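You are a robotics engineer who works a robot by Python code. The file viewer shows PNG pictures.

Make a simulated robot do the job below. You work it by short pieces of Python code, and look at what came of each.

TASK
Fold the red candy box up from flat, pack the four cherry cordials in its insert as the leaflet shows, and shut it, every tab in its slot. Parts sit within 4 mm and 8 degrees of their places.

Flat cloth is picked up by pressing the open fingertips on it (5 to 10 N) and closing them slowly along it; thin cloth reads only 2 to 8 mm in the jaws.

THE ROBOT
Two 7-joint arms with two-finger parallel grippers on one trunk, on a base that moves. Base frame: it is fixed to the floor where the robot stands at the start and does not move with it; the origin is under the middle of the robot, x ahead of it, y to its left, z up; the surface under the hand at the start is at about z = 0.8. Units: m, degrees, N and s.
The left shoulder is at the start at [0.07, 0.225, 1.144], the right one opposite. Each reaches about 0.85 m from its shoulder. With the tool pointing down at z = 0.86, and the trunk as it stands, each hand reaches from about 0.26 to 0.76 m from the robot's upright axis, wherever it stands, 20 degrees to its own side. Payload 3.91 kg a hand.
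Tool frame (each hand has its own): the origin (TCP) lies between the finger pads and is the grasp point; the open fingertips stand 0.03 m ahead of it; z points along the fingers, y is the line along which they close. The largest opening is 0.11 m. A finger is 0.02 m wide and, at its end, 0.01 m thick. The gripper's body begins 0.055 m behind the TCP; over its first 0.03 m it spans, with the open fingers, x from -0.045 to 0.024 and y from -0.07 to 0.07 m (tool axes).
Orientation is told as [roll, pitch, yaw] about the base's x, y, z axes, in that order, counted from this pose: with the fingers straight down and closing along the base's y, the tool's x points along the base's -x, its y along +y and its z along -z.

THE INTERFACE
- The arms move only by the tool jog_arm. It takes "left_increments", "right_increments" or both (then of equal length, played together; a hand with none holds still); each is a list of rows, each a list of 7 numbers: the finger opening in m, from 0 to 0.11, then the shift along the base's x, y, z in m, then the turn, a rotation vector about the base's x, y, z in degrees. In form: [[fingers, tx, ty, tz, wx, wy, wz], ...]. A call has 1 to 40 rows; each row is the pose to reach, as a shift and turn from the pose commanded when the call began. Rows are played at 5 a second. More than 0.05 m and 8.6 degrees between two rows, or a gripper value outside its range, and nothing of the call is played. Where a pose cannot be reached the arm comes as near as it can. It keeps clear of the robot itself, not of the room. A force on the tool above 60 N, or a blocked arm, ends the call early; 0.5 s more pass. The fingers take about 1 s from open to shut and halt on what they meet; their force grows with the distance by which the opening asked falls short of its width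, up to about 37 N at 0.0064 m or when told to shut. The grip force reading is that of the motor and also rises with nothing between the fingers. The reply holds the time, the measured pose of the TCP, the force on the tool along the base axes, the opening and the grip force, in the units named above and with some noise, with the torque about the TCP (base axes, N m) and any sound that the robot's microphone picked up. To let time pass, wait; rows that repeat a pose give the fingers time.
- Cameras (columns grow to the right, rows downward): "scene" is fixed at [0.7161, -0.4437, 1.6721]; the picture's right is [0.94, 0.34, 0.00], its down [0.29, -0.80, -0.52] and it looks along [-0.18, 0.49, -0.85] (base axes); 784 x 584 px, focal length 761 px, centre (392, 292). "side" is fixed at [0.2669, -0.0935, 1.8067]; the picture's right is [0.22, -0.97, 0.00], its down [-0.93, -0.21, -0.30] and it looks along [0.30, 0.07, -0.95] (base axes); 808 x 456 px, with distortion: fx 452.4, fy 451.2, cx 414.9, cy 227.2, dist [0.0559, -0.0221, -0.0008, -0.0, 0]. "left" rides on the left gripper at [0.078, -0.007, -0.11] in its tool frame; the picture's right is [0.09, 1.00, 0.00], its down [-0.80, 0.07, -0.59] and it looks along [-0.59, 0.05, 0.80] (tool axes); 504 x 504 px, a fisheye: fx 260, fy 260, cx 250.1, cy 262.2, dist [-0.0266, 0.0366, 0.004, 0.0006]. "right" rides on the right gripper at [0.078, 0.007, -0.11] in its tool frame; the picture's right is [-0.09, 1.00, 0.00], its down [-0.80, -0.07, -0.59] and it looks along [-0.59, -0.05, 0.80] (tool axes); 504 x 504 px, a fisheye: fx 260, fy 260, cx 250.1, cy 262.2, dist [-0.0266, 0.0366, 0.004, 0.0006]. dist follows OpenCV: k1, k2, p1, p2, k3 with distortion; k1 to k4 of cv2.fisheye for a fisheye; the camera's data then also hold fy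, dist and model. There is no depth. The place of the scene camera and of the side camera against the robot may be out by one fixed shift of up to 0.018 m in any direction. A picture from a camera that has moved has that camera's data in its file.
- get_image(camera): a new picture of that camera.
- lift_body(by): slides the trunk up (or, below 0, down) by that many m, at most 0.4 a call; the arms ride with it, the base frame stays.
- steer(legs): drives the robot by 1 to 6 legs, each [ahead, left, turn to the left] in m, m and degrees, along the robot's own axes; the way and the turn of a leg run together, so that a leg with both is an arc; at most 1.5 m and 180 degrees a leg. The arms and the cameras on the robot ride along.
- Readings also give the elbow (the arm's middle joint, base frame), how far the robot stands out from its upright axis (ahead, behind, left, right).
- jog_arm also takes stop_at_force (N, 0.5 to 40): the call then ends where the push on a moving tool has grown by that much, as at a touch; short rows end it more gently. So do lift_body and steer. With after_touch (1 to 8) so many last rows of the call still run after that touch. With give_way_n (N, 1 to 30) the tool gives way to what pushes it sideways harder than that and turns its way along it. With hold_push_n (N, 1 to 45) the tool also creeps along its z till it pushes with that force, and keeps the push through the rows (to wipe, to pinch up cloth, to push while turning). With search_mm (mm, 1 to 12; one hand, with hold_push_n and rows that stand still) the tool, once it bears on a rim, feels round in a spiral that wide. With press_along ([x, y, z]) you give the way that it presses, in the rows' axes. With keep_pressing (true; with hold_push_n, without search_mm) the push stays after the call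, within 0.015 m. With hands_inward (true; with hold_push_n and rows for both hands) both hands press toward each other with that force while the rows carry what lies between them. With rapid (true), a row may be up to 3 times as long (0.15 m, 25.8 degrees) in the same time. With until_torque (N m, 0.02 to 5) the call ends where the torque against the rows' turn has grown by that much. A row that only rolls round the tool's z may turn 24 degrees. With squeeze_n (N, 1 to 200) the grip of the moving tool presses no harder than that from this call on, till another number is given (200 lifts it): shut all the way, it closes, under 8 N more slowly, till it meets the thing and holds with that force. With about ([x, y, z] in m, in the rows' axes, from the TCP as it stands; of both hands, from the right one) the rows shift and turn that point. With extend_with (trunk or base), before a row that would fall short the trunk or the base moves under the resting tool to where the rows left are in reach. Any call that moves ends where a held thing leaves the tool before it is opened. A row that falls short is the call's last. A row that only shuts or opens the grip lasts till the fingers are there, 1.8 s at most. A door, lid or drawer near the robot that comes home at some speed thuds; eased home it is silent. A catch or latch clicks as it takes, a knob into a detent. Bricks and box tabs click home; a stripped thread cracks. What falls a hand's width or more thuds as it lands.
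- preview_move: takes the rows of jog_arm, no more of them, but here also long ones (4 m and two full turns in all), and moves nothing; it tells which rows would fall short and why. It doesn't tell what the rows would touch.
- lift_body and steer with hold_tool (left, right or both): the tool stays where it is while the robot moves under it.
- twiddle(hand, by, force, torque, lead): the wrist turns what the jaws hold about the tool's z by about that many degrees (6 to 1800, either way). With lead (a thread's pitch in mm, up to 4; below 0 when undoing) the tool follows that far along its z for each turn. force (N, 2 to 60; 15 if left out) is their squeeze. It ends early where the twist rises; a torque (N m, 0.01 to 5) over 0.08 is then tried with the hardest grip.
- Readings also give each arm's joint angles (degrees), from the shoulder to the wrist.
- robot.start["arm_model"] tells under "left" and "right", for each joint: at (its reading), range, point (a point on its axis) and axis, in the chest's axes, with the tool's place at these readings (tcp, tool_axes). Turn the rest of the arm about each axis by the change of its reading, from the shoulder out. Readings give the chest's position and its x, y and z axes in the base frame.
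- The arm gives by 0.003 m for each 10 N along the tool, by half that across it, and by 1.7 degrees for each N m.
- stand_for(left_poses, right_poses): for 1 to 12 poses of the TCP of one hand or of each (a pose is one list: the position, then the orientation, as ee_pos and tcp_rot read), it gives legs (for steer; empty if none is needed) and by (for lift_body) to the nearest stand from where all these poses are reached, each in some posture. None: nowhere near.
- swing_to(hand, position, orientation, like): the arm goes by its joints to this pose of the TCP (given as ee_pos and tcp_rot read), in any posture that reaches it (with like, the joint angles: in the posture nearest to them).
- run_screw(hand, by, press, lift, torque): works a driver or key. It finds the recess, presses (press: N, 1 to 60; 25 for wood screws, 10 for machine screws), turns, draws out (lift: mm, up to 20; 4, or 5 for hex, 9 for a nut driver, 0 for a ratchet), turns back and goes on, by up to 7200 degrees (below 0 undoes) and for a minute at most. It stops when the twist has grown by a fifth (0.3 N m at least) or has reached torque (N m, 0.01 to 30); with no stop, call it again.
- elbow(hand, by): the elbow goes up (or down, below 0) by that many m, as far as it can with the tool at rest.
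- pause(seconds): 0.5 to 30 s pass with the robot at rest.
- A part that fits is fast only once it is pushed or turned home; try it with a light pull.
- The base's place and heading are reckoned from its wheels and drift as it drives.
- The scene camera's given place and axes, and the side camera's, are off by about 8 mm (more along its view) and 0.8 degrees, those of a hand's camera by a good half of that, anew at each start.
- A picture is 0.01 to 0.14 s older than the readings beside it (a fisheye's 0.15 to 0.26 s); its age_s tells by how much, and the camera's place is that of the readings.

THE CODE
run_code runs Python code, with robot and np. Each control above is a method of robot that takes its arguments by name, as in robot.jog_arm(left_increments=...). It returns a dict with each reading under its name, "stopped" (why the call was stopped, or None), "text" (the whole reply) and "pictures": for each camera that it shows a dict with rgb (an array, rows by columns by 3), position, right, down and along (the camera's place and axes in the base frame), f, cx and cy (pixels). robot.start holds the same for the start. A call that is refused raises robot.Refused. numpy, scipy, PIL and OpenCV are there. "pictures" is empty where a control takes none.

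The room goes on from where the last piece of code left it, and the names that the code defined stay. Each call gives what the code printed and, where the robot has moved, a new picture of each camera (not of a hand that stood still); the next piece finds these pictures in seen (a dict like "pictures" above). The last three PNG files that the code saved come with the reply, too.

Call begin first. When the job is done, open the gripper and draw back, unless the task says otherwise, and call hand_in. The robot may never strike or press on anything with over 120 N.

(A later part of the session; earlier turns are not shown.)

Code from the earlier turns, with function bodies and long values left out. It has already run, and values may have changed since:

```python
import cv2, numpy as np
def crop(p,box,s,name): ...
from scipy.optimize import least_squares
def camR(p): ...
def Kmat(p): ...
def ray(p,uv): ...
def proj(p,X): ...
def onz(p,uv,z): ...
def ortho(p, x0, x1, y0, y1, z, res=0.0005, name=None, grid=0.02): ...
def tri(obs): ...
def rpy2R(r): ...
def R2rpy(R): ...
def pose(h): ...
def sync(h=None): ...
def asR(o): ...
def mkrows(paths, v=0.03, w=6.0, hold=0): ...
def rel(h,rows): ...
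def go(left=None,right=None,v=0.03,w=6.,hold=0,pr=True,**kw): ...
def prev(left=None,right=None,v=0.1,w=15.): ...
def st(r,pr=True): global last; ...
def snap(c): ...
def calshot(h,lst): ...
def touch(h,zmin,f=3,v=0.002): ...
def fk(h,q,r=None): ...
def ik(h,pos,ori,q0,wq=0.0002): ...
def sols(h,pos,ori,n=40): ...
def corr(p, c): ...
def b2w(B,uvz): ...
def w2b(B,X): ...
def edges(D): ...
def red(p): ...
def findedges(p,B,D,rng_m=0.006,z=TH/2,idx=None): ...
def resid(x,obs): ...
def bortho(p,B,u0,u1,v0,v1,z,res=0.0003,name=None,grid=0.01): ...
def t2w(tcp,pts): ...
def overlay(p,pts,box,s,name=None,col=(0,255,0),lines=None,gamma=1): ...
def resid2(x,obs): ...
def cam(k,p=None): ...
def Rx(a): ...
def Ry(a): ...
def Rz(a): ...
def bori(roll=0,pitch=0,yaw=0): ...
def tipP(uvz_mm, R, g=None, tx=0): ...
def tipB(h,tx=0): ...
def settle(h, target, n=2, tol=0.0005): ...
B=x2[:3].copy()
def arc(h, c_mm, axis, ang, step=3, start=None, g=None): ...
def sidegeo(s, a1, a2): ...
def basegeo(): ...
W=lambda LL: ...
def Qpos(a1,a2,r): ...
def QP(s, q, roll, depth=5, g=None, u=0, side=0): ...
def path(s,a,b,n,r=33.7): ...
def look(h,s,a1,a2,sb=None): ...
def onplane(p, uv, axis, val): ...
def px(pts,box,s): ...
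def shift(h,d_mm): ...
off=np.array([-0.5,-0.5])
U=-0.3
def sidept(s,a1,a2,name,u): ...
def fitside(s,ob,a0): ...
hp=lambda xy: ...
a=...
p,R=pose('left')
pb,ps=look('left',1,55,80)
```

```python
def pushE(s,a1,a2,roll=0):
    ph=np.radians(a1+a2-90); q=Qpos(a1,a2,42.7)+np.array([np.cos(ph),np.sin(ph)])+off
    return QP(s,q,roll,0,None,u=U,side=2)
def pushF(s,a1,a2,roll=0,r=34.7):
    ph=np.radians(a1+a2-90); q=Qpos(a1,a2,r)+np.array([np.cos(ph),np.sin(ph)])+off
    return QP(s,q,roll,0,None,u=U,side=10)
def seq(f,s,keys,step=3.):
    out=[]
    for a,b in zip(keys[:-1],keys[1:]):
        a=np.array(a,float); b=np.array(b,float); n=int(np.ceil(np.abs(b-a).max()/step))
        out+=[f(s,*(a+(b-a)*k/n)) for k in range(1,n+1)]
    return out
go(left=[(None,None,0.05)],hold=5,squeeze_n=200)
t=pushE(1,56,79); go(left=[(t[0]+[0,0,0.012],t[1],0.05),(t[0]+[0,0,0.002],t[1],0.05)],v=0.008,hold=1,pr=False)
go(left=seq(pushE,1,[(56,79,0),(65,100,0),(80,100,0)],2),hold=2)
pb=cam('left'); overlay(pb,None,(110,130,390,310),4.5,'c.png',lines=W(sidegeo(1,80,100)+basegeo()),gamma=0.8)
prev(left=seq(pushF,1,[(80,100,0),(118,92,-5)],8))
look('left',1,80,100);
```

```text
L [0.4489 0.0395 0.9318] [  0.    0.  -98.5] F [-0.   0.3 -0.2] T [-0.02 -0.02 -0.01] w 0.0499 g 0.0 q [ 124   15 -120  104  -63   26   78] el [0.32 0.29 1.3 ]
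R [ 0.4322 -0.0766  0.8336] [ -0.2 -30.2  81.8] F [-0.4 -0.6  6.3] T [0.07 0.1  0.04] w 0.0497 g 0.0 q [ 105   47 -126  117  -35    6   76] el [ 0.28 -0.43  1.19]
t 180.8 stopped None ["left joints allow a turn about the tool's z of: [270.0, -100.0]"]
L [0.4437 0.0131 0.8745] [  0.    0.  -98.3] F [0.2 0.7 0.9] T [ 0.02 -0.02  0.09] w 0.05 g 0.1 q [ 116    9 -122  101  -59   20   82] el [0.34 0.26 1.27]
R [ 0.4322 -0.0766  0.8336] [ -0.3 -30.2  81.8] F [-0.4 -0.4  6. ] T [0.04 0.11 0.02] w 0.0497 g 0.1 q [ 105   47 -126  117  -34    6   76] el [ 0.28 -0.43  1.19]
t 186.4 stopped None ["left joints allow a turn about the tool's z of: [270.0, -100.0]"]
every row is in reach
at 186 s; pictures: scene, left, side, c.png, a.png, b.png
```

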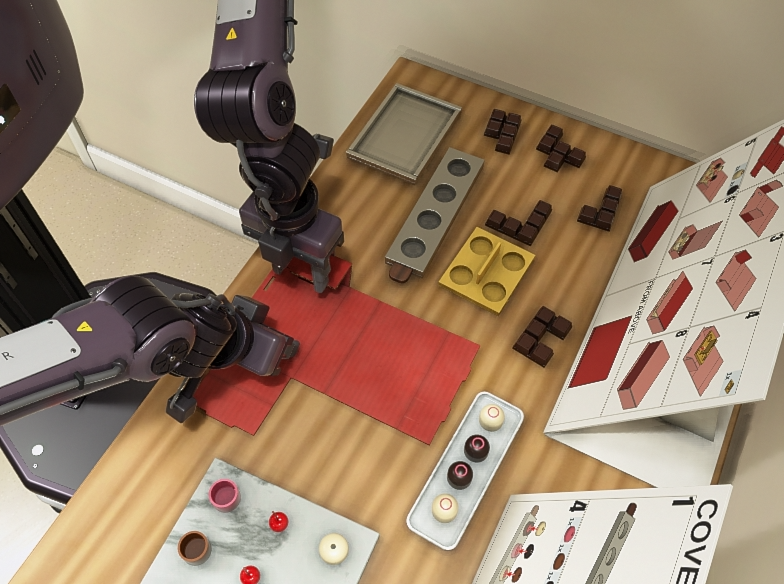

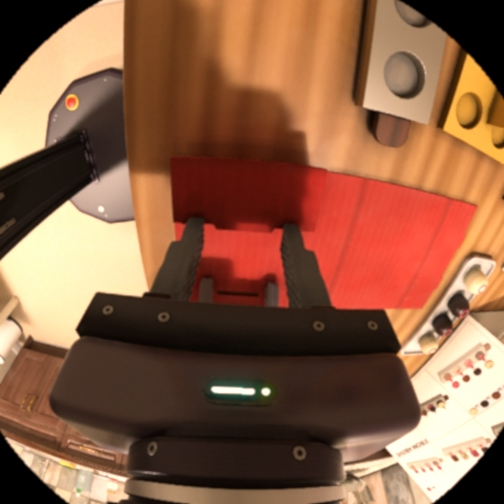

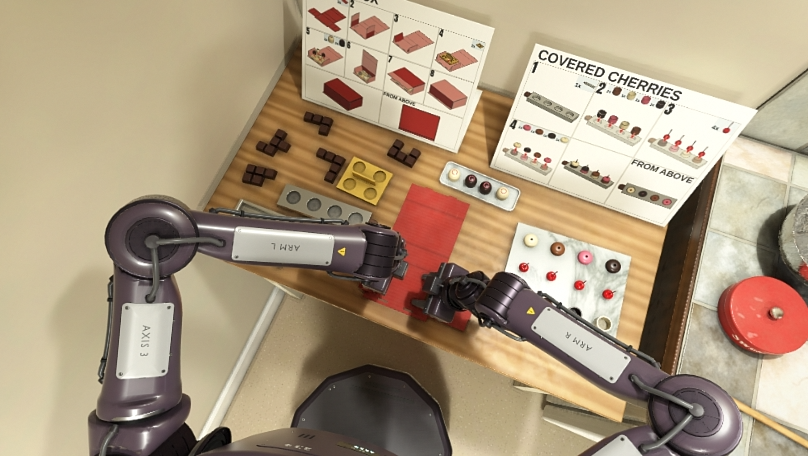

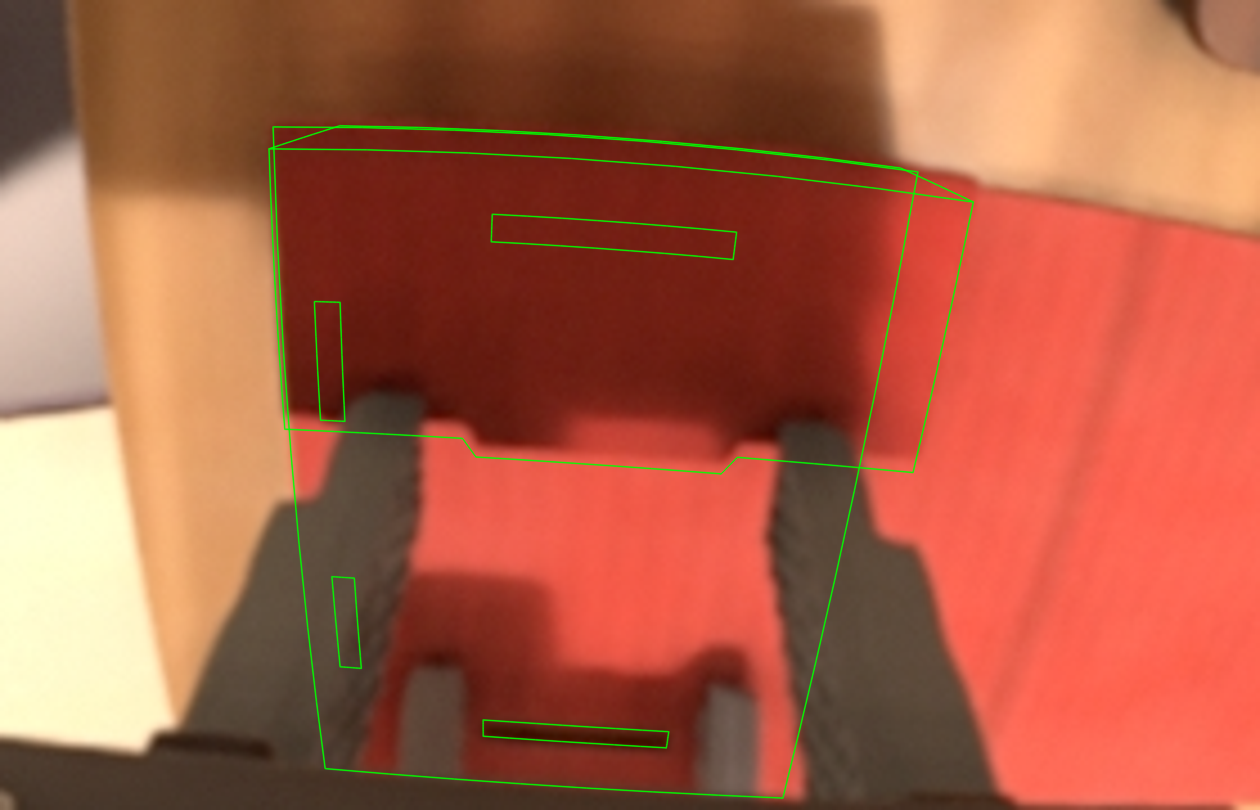

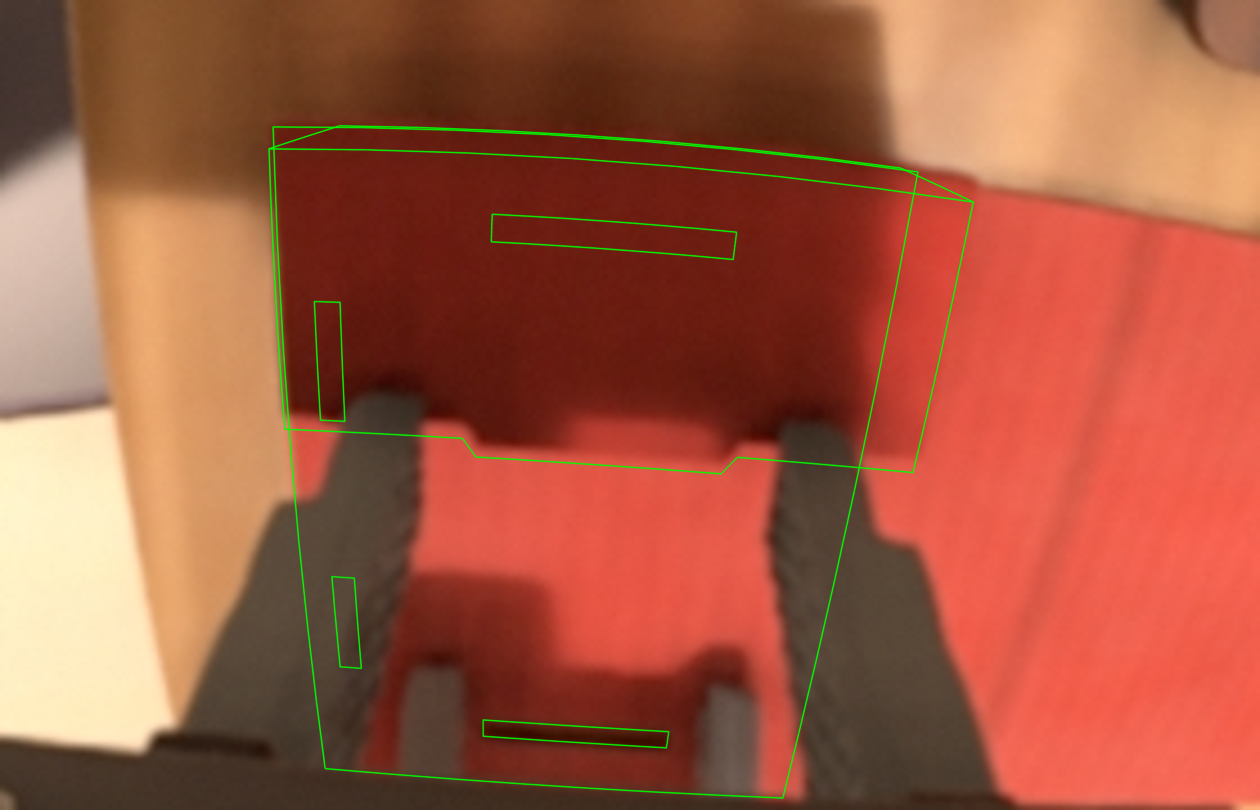

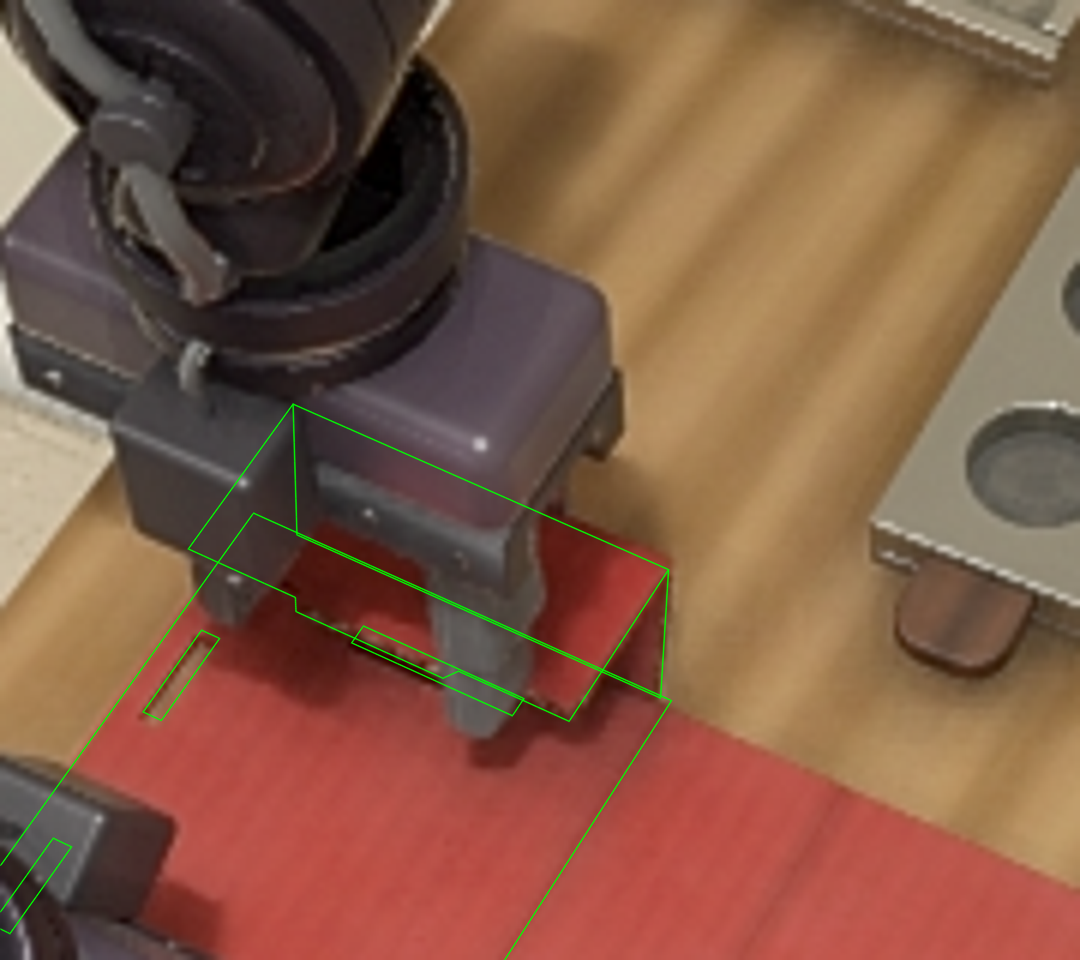

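```python
go(left=seq(pushF,1,[(80,100,0),(116,93,-5)],2.5),hold=2)
pb=cam('left'); overlay(pb,None,(110,130,390,310),4.5,'c.png',lines=W(sidegeo(1,116,93)+basegeo()),gamma=0.8)
go(left=seq(pushF,1,[(116,93,-5),(105,120,0),(99,134,0)],2.5),hold=2)
look('left',1,99,134);
```

```text
L [ 0.441  -0.0055  0.8548] [  0.2  -4.6 -98.6] F [0.  0.2 0.2] T [-0.03  0.02 -0.02] w 0.05 g 0.2 q [ 112   10 -121  100  -55   17   81] el [0.35 0.26 1.25]
R [ 0.4322 -0.0766  0.8336] [ -0.2 -30.2  81.8] F [-0.4 -0.4  6.3] T [0.   0.1  0.01] w 0.0497 g 0.0 q [ 105   47 -126  117  -34    6   76] el [ 0.28 -0.43  1.19]
t 190.0 stopped None ["left joints allow a turn about the tool's z of: [270.0, -100.0]"]
L [0.4428 0.0123 0.8461] [  0.    0.1 -98.5] F [ 0.1 -0.6 -0.1] T [ 0.03 -0.04  0.  ] w 0.05 g 0.1 q [ 113    8 -124  100  -57   18   81] el [0.35 0.25 1.25]
R [ 0.4322 -0.0766  0.8336] [ -0.2 -30.2  81.8] F [-0.8 -0.6  6. ] T [ 0.05  0.09 -0.02] w 0.0497 g 0.0 q [ 105   47 -126  117  -34    6   76] el [ 0.28 -0.43  1.19]
t 193.9 stopped None ["left joints allow a turn about the tool's z of: [270.0, -100.0]"]
at 194 s; pictures: scene, left, side, c.png, a.png, b.png
```

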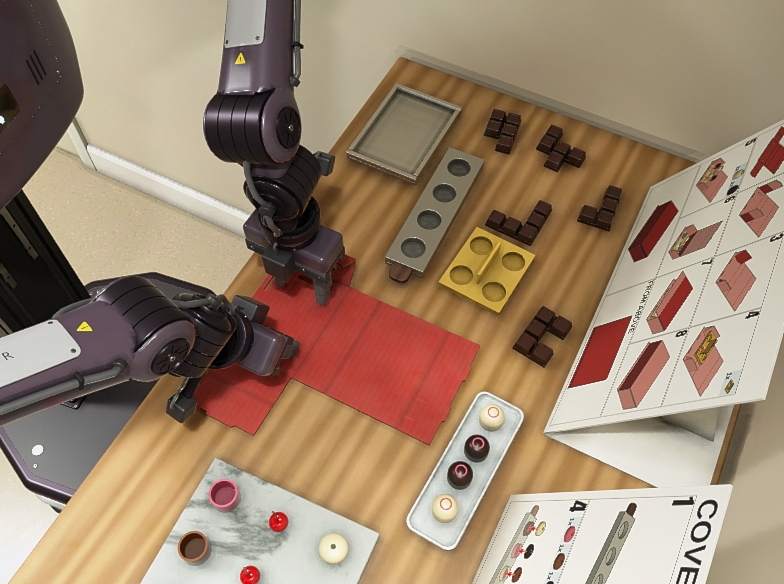

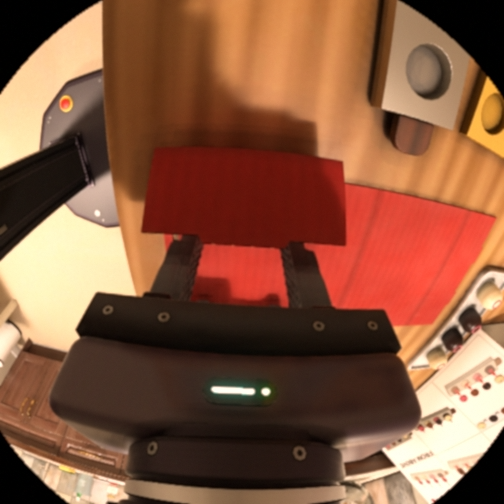

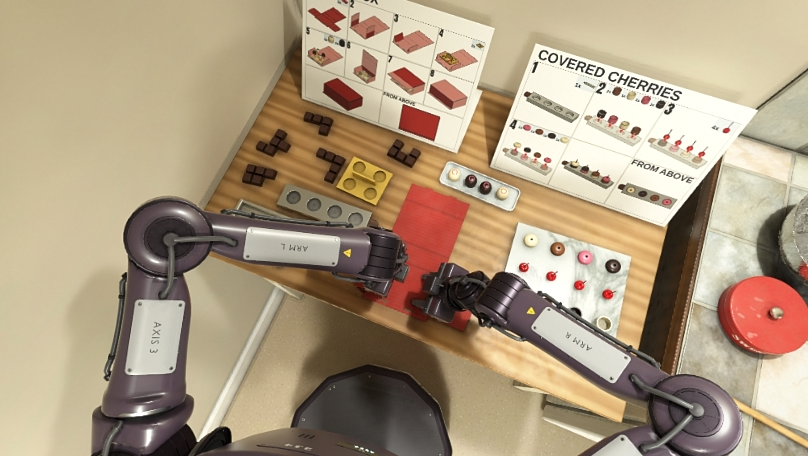

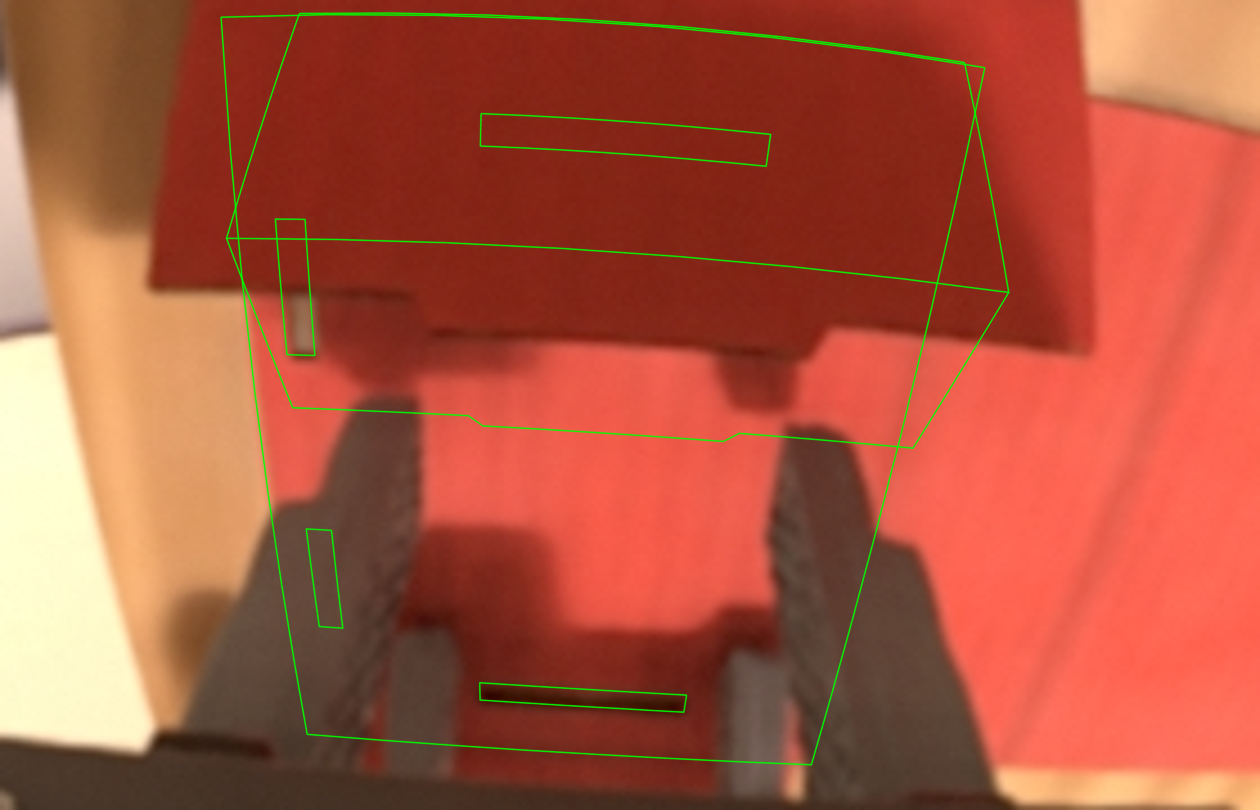

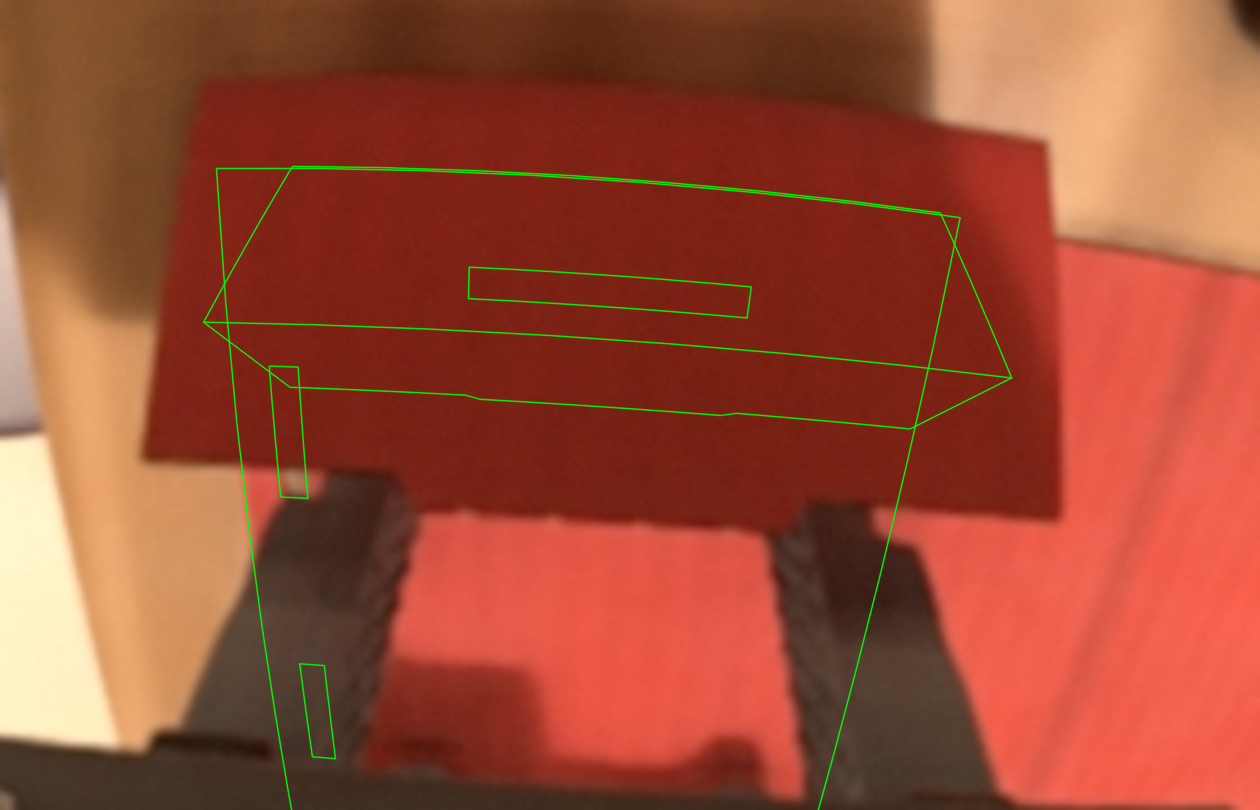

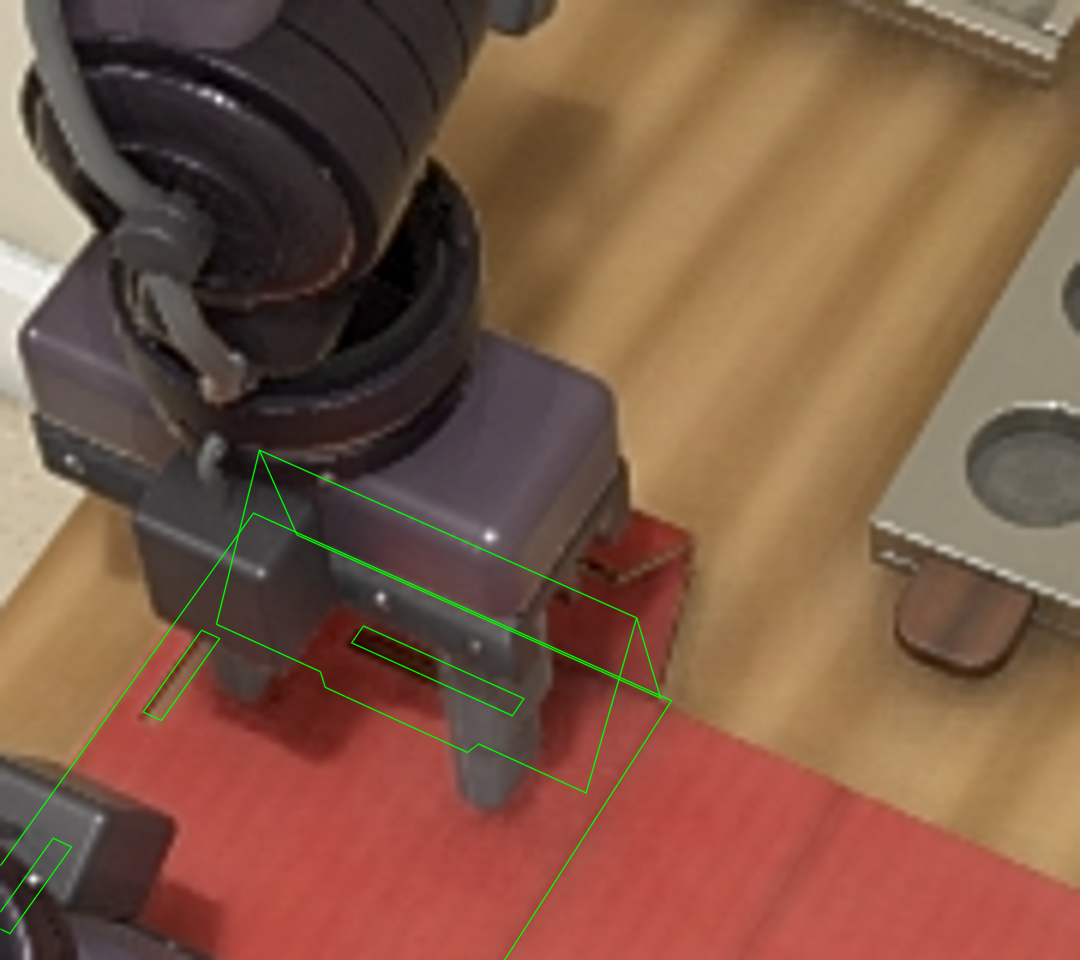

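```python
def FP(s,vc,z,roll=0,g=None): return QP(s,np.array([vc,z])+off,roll,0,g,u=U)
go(left=[FP(1,28,16),FP(1,28,85),FP(1,112,85),FP(1,112,28.3)],v=0.012,hold=1,pr=False)
pb=cam('left'); overlay(pb,None,(110,130,390,310),4.5,'c.png',lines=W(sidegeo(1,65,78)+basegeo()),gamma=0.8)
go(left=[FP(1,65.4,28.3)],v=0.003,hold=3)
ps=cam('scene'); overlay(ps,None,(240,170,420,330),6,'c.png',lines=W(sidegeo(1,126,78)+basegeo()),gamma=0.8)
go(left=[FP(1,88,30),FP(1,88,70),FP(1,40,70)],v=0.006,hold=2,pr=False)
pb,ps=look('left',1,101,78);
```

```text
L [0.448  0.043  0.8592] [  0.1   0.2 -98.5] F [0.5 2.3 1.7] T [ 0.04 -0.03  0.01] w 0.05 g 0.0 q [ 115   14 -124  103  -58   18   78] el [0.34 0.28 1.26]
R [ 0.4322 -0.0766  0.8336] [ -0.3 -30.1  81.8] F [-0.4 -0.9  6.5] T [0.   0.07 0.01] w 0.0497 g 0.0 q [ 106   47 -125  117  -35    6   76] el [ 0.28 -0.43  1.19]
t 202.2 stopped None ["left joints allow a turn about the tool's z of: [260.0, -100.0]"]
at 207 s; pictures: scene, left, side, c.png, a.png, b.png
```

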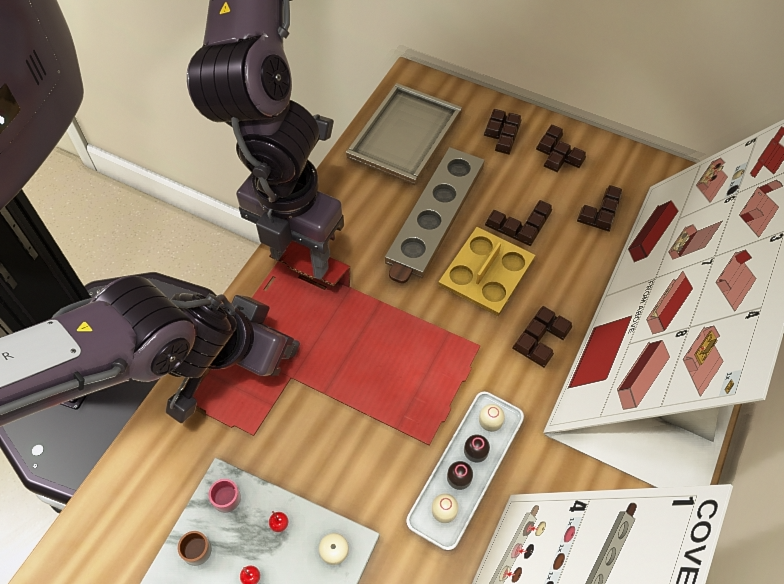

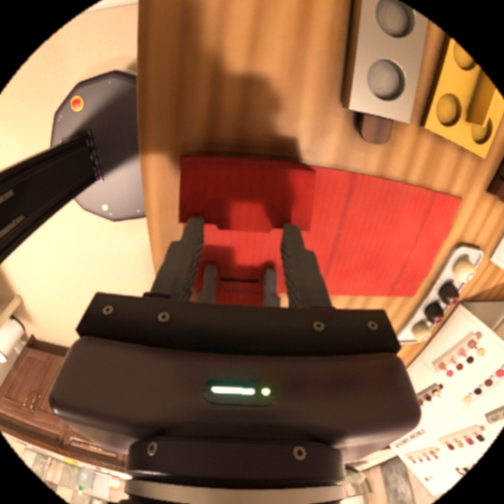

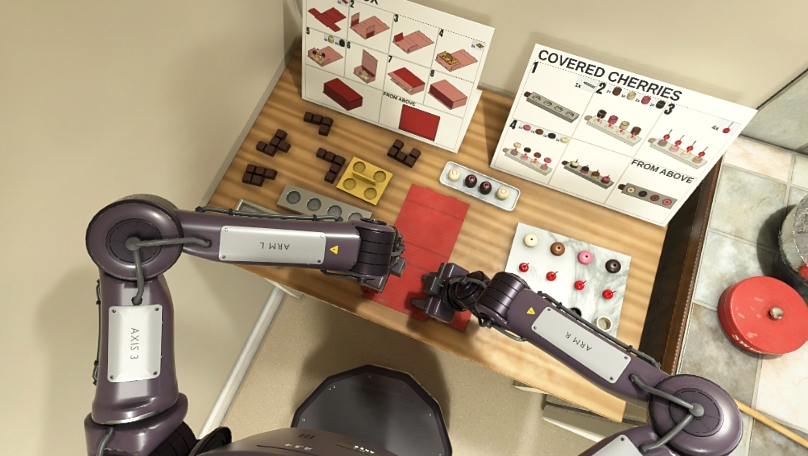

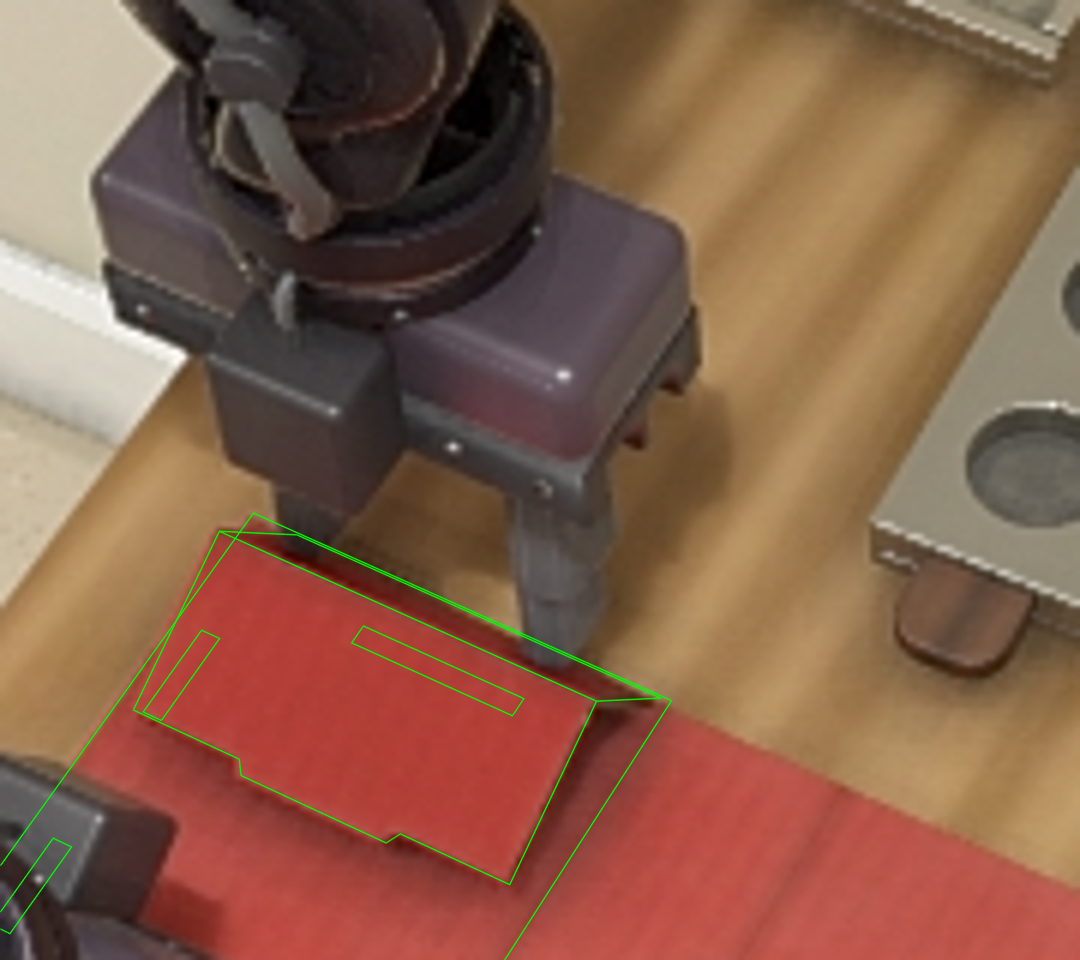

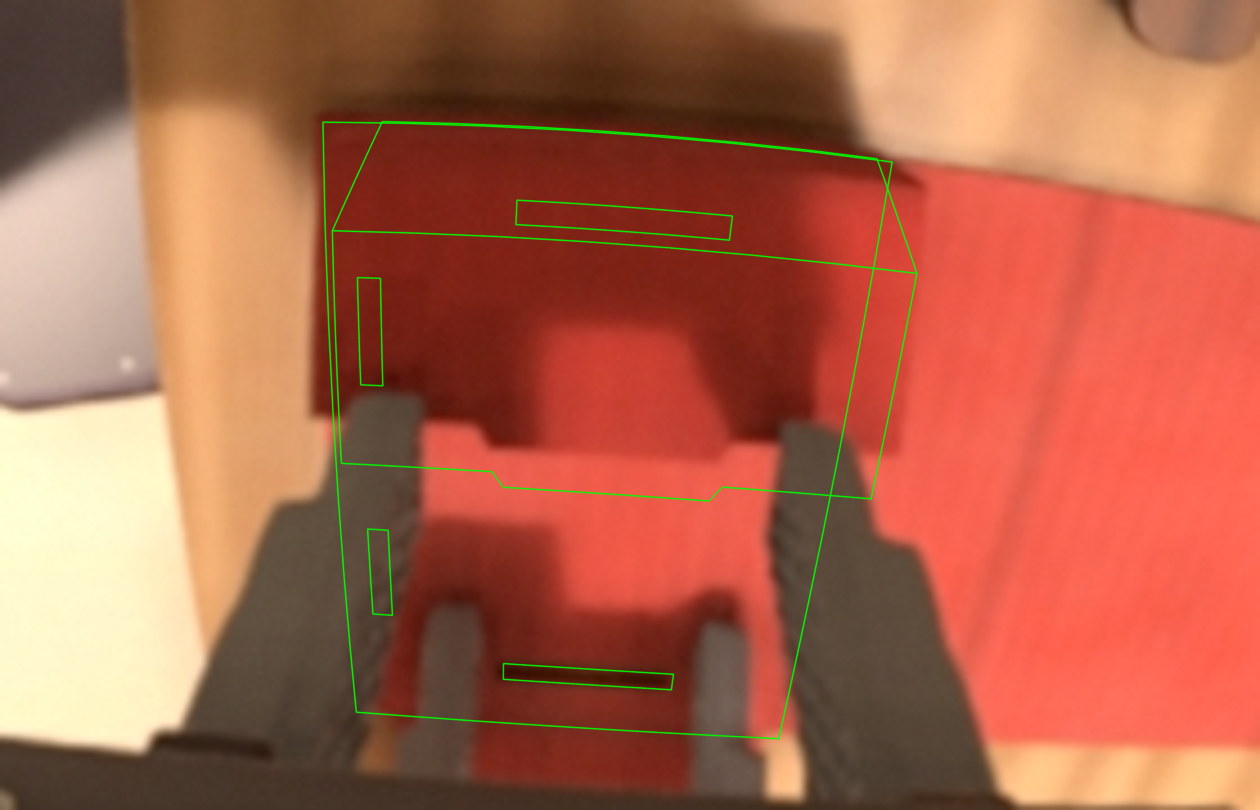

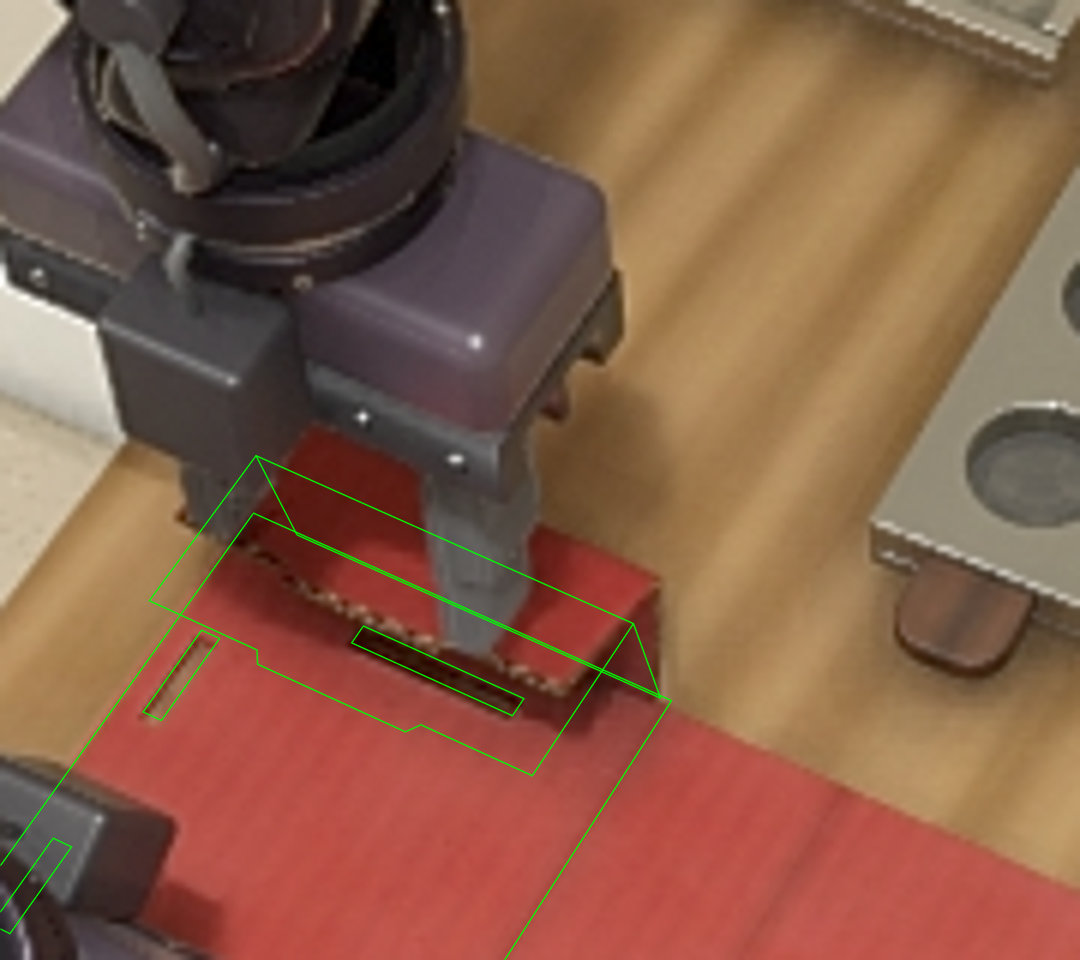

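```python
sp=lambda xy,b=(240,170):px([xy],b,6)[0]
a=fitside(1,[(ps,'B',46.7,sp((657,581))),(ps,'E',46.7,sp((562,692))),(ps,'E',-46.7,sp((179,517))),(pb,'E',-46.7,hp((311,414))),(pb,'E',46.7,hp((900,453))),(pb,'B',46.7,hp((925,187)))],[86,80])
for r in (22,27):
  for a2 in (80,92,105,120,135,145,152,158):
    mb=min(1,(a2-a[1])/25); a1=a[0]+25*mb*(r+42*np.cos(np.radians(a2)))/r
    print(r,a2,round(a1,1),Qpos(a1,a2,r),Qpos(a1,a2,45.7))
```

```text
angles [81.8383 81.9737] res [ 1.3 -1.3  0.6 -0.5  0.3 -0.3  2.3  0.2  0.1  0.3  1.6  1.2]
22 80 79.2 [61.295  50.0661] [39.1382 58.4782]
22 92 91.2 [51.1572 41.7641] [27.494  40.4425]
22 105 93.5 [50.5807 35.9462] [28.1038 28.4312]
22 120 83.0 [58.8821 34.0976] [37.062  24.8469]
22 135 73.1 [66.8079 30.8252] [45.8996 19.6658]
22 145 67.7 [71.404  27.9716] [51.4696 15.1532]
22 152 64.7 [74.311  25.8237] [55.3083 11.6608]
22 158 62.6 [76.6299 23.9706] [58.6315  8.5515]
27 80 79.3 [56.5131 51.804 ] [39.0167 58.4043]
27 92 91.3 [46.0776 41.4251] [27.409 40.342]
27 105 95.6 [44.6313 33.3029] [27.1263 26.7253]
27 120 87.4 [51.9374 30.5338] [35.3343 21.9298]
27 135 79.3 [59.4753 27.0445] [44.0346 16.4959]
27 145 75.0 [64.1944 24.2166] [49.8656 12.2009]
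27 152 72.5 [67.3714 22.1314] [54.0339  9.0241]
27 158 70.8 [70.0342 20.3499] [57.712   6.2838]
at 207 s; pictures: none, as the robot has not moved
```

```python
def SP(s,vout,gap,z,roll=0):
    # straddle: outer finger's inner face at |v|=vout, tips at z
    R=bori(s*roll,0,-180*s)
    return (b2w(B,np.array([U,s*(vout-gap/2+off[0]),z+off[1]])/1000.)[0]-R@np.array([0,0,0.03]),R,gap/1000.)
go(left=[FP(1,60,85),SP(1,82,33,85),SP(1,82,33,62)],v=0.015,hold=3)
pb=cam('left'); overlay(pb,None,(130,110,370,290),5,'c.png',lines=W(sidegeo(1,83,82)+basegeo()),gamma=0.8)
go(left=[SP(1,82,33,42),SP(1,79,33,30),SP(1,77,33,26)],v=0.002,hold=2)
pb=cam('left'); overlay(pb,None,(130,110,370,290),5,'a.png',lines=W(sidegeo(1,90,120)+basegeo()),gamma=0.8)
ps=cam('scene'); overlay(ps,None,(240,170,420,330),6,'b.png',lines=W(sidegeo(1,90,120)+basegeo()),gamma=0.8);
```

```text
L [0.4484 0.0414 0.8917] [  0.4  -0.2 171.8] F [ 0.4 -0.2 -0. ] T [-0.01  0.    0.03] w 0.0329 g 0.0 q [ 126   10 -130  105  -50   26   -7] el [0.32 0.26 1.31]
R [ 0.4322 -0.0766  0.8336] [ -0.3 -30.2  81.8] F [-0.2 -0.2  6.3] T [ 0.04  0.1  -0.01] w 0.0497 g 0.0 q [ 105   47 -126  117  -34    6   76] el [ 0.28 -0.43  1.19]
t 211.0 stopped None ["left joints allow a turn about the tool's z of: [170.0, -190.0]"]
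L [0.4475 0.0361 0.8571] [  0.4  -0.2 171.8] F [ 1.3 -1.6  2.4] T [-0.08 -0.02  0.01] w 0.0331 g 0.7 q [ 119   10 -129  103  -51   21   -8] el [0.34 0.26 1.28]
R [ 0.4322 -0.0766  0.8336] [ -0.2 -30.2  81.8] F [-0.6 -0.   6.2] T [ 0.05  0.11 -0.04] w 0.0497 g 0.1 q [ 105   47 -126  117  -34    6   76] el [ 0.28 -0.43  1.19]
t 215.5 stopped None ["left joints allow a turn about the tool's z of: [170.0, -190.0]"]
at 216 s; pictures: scene, left, side, c.png, a.png, b.png
```

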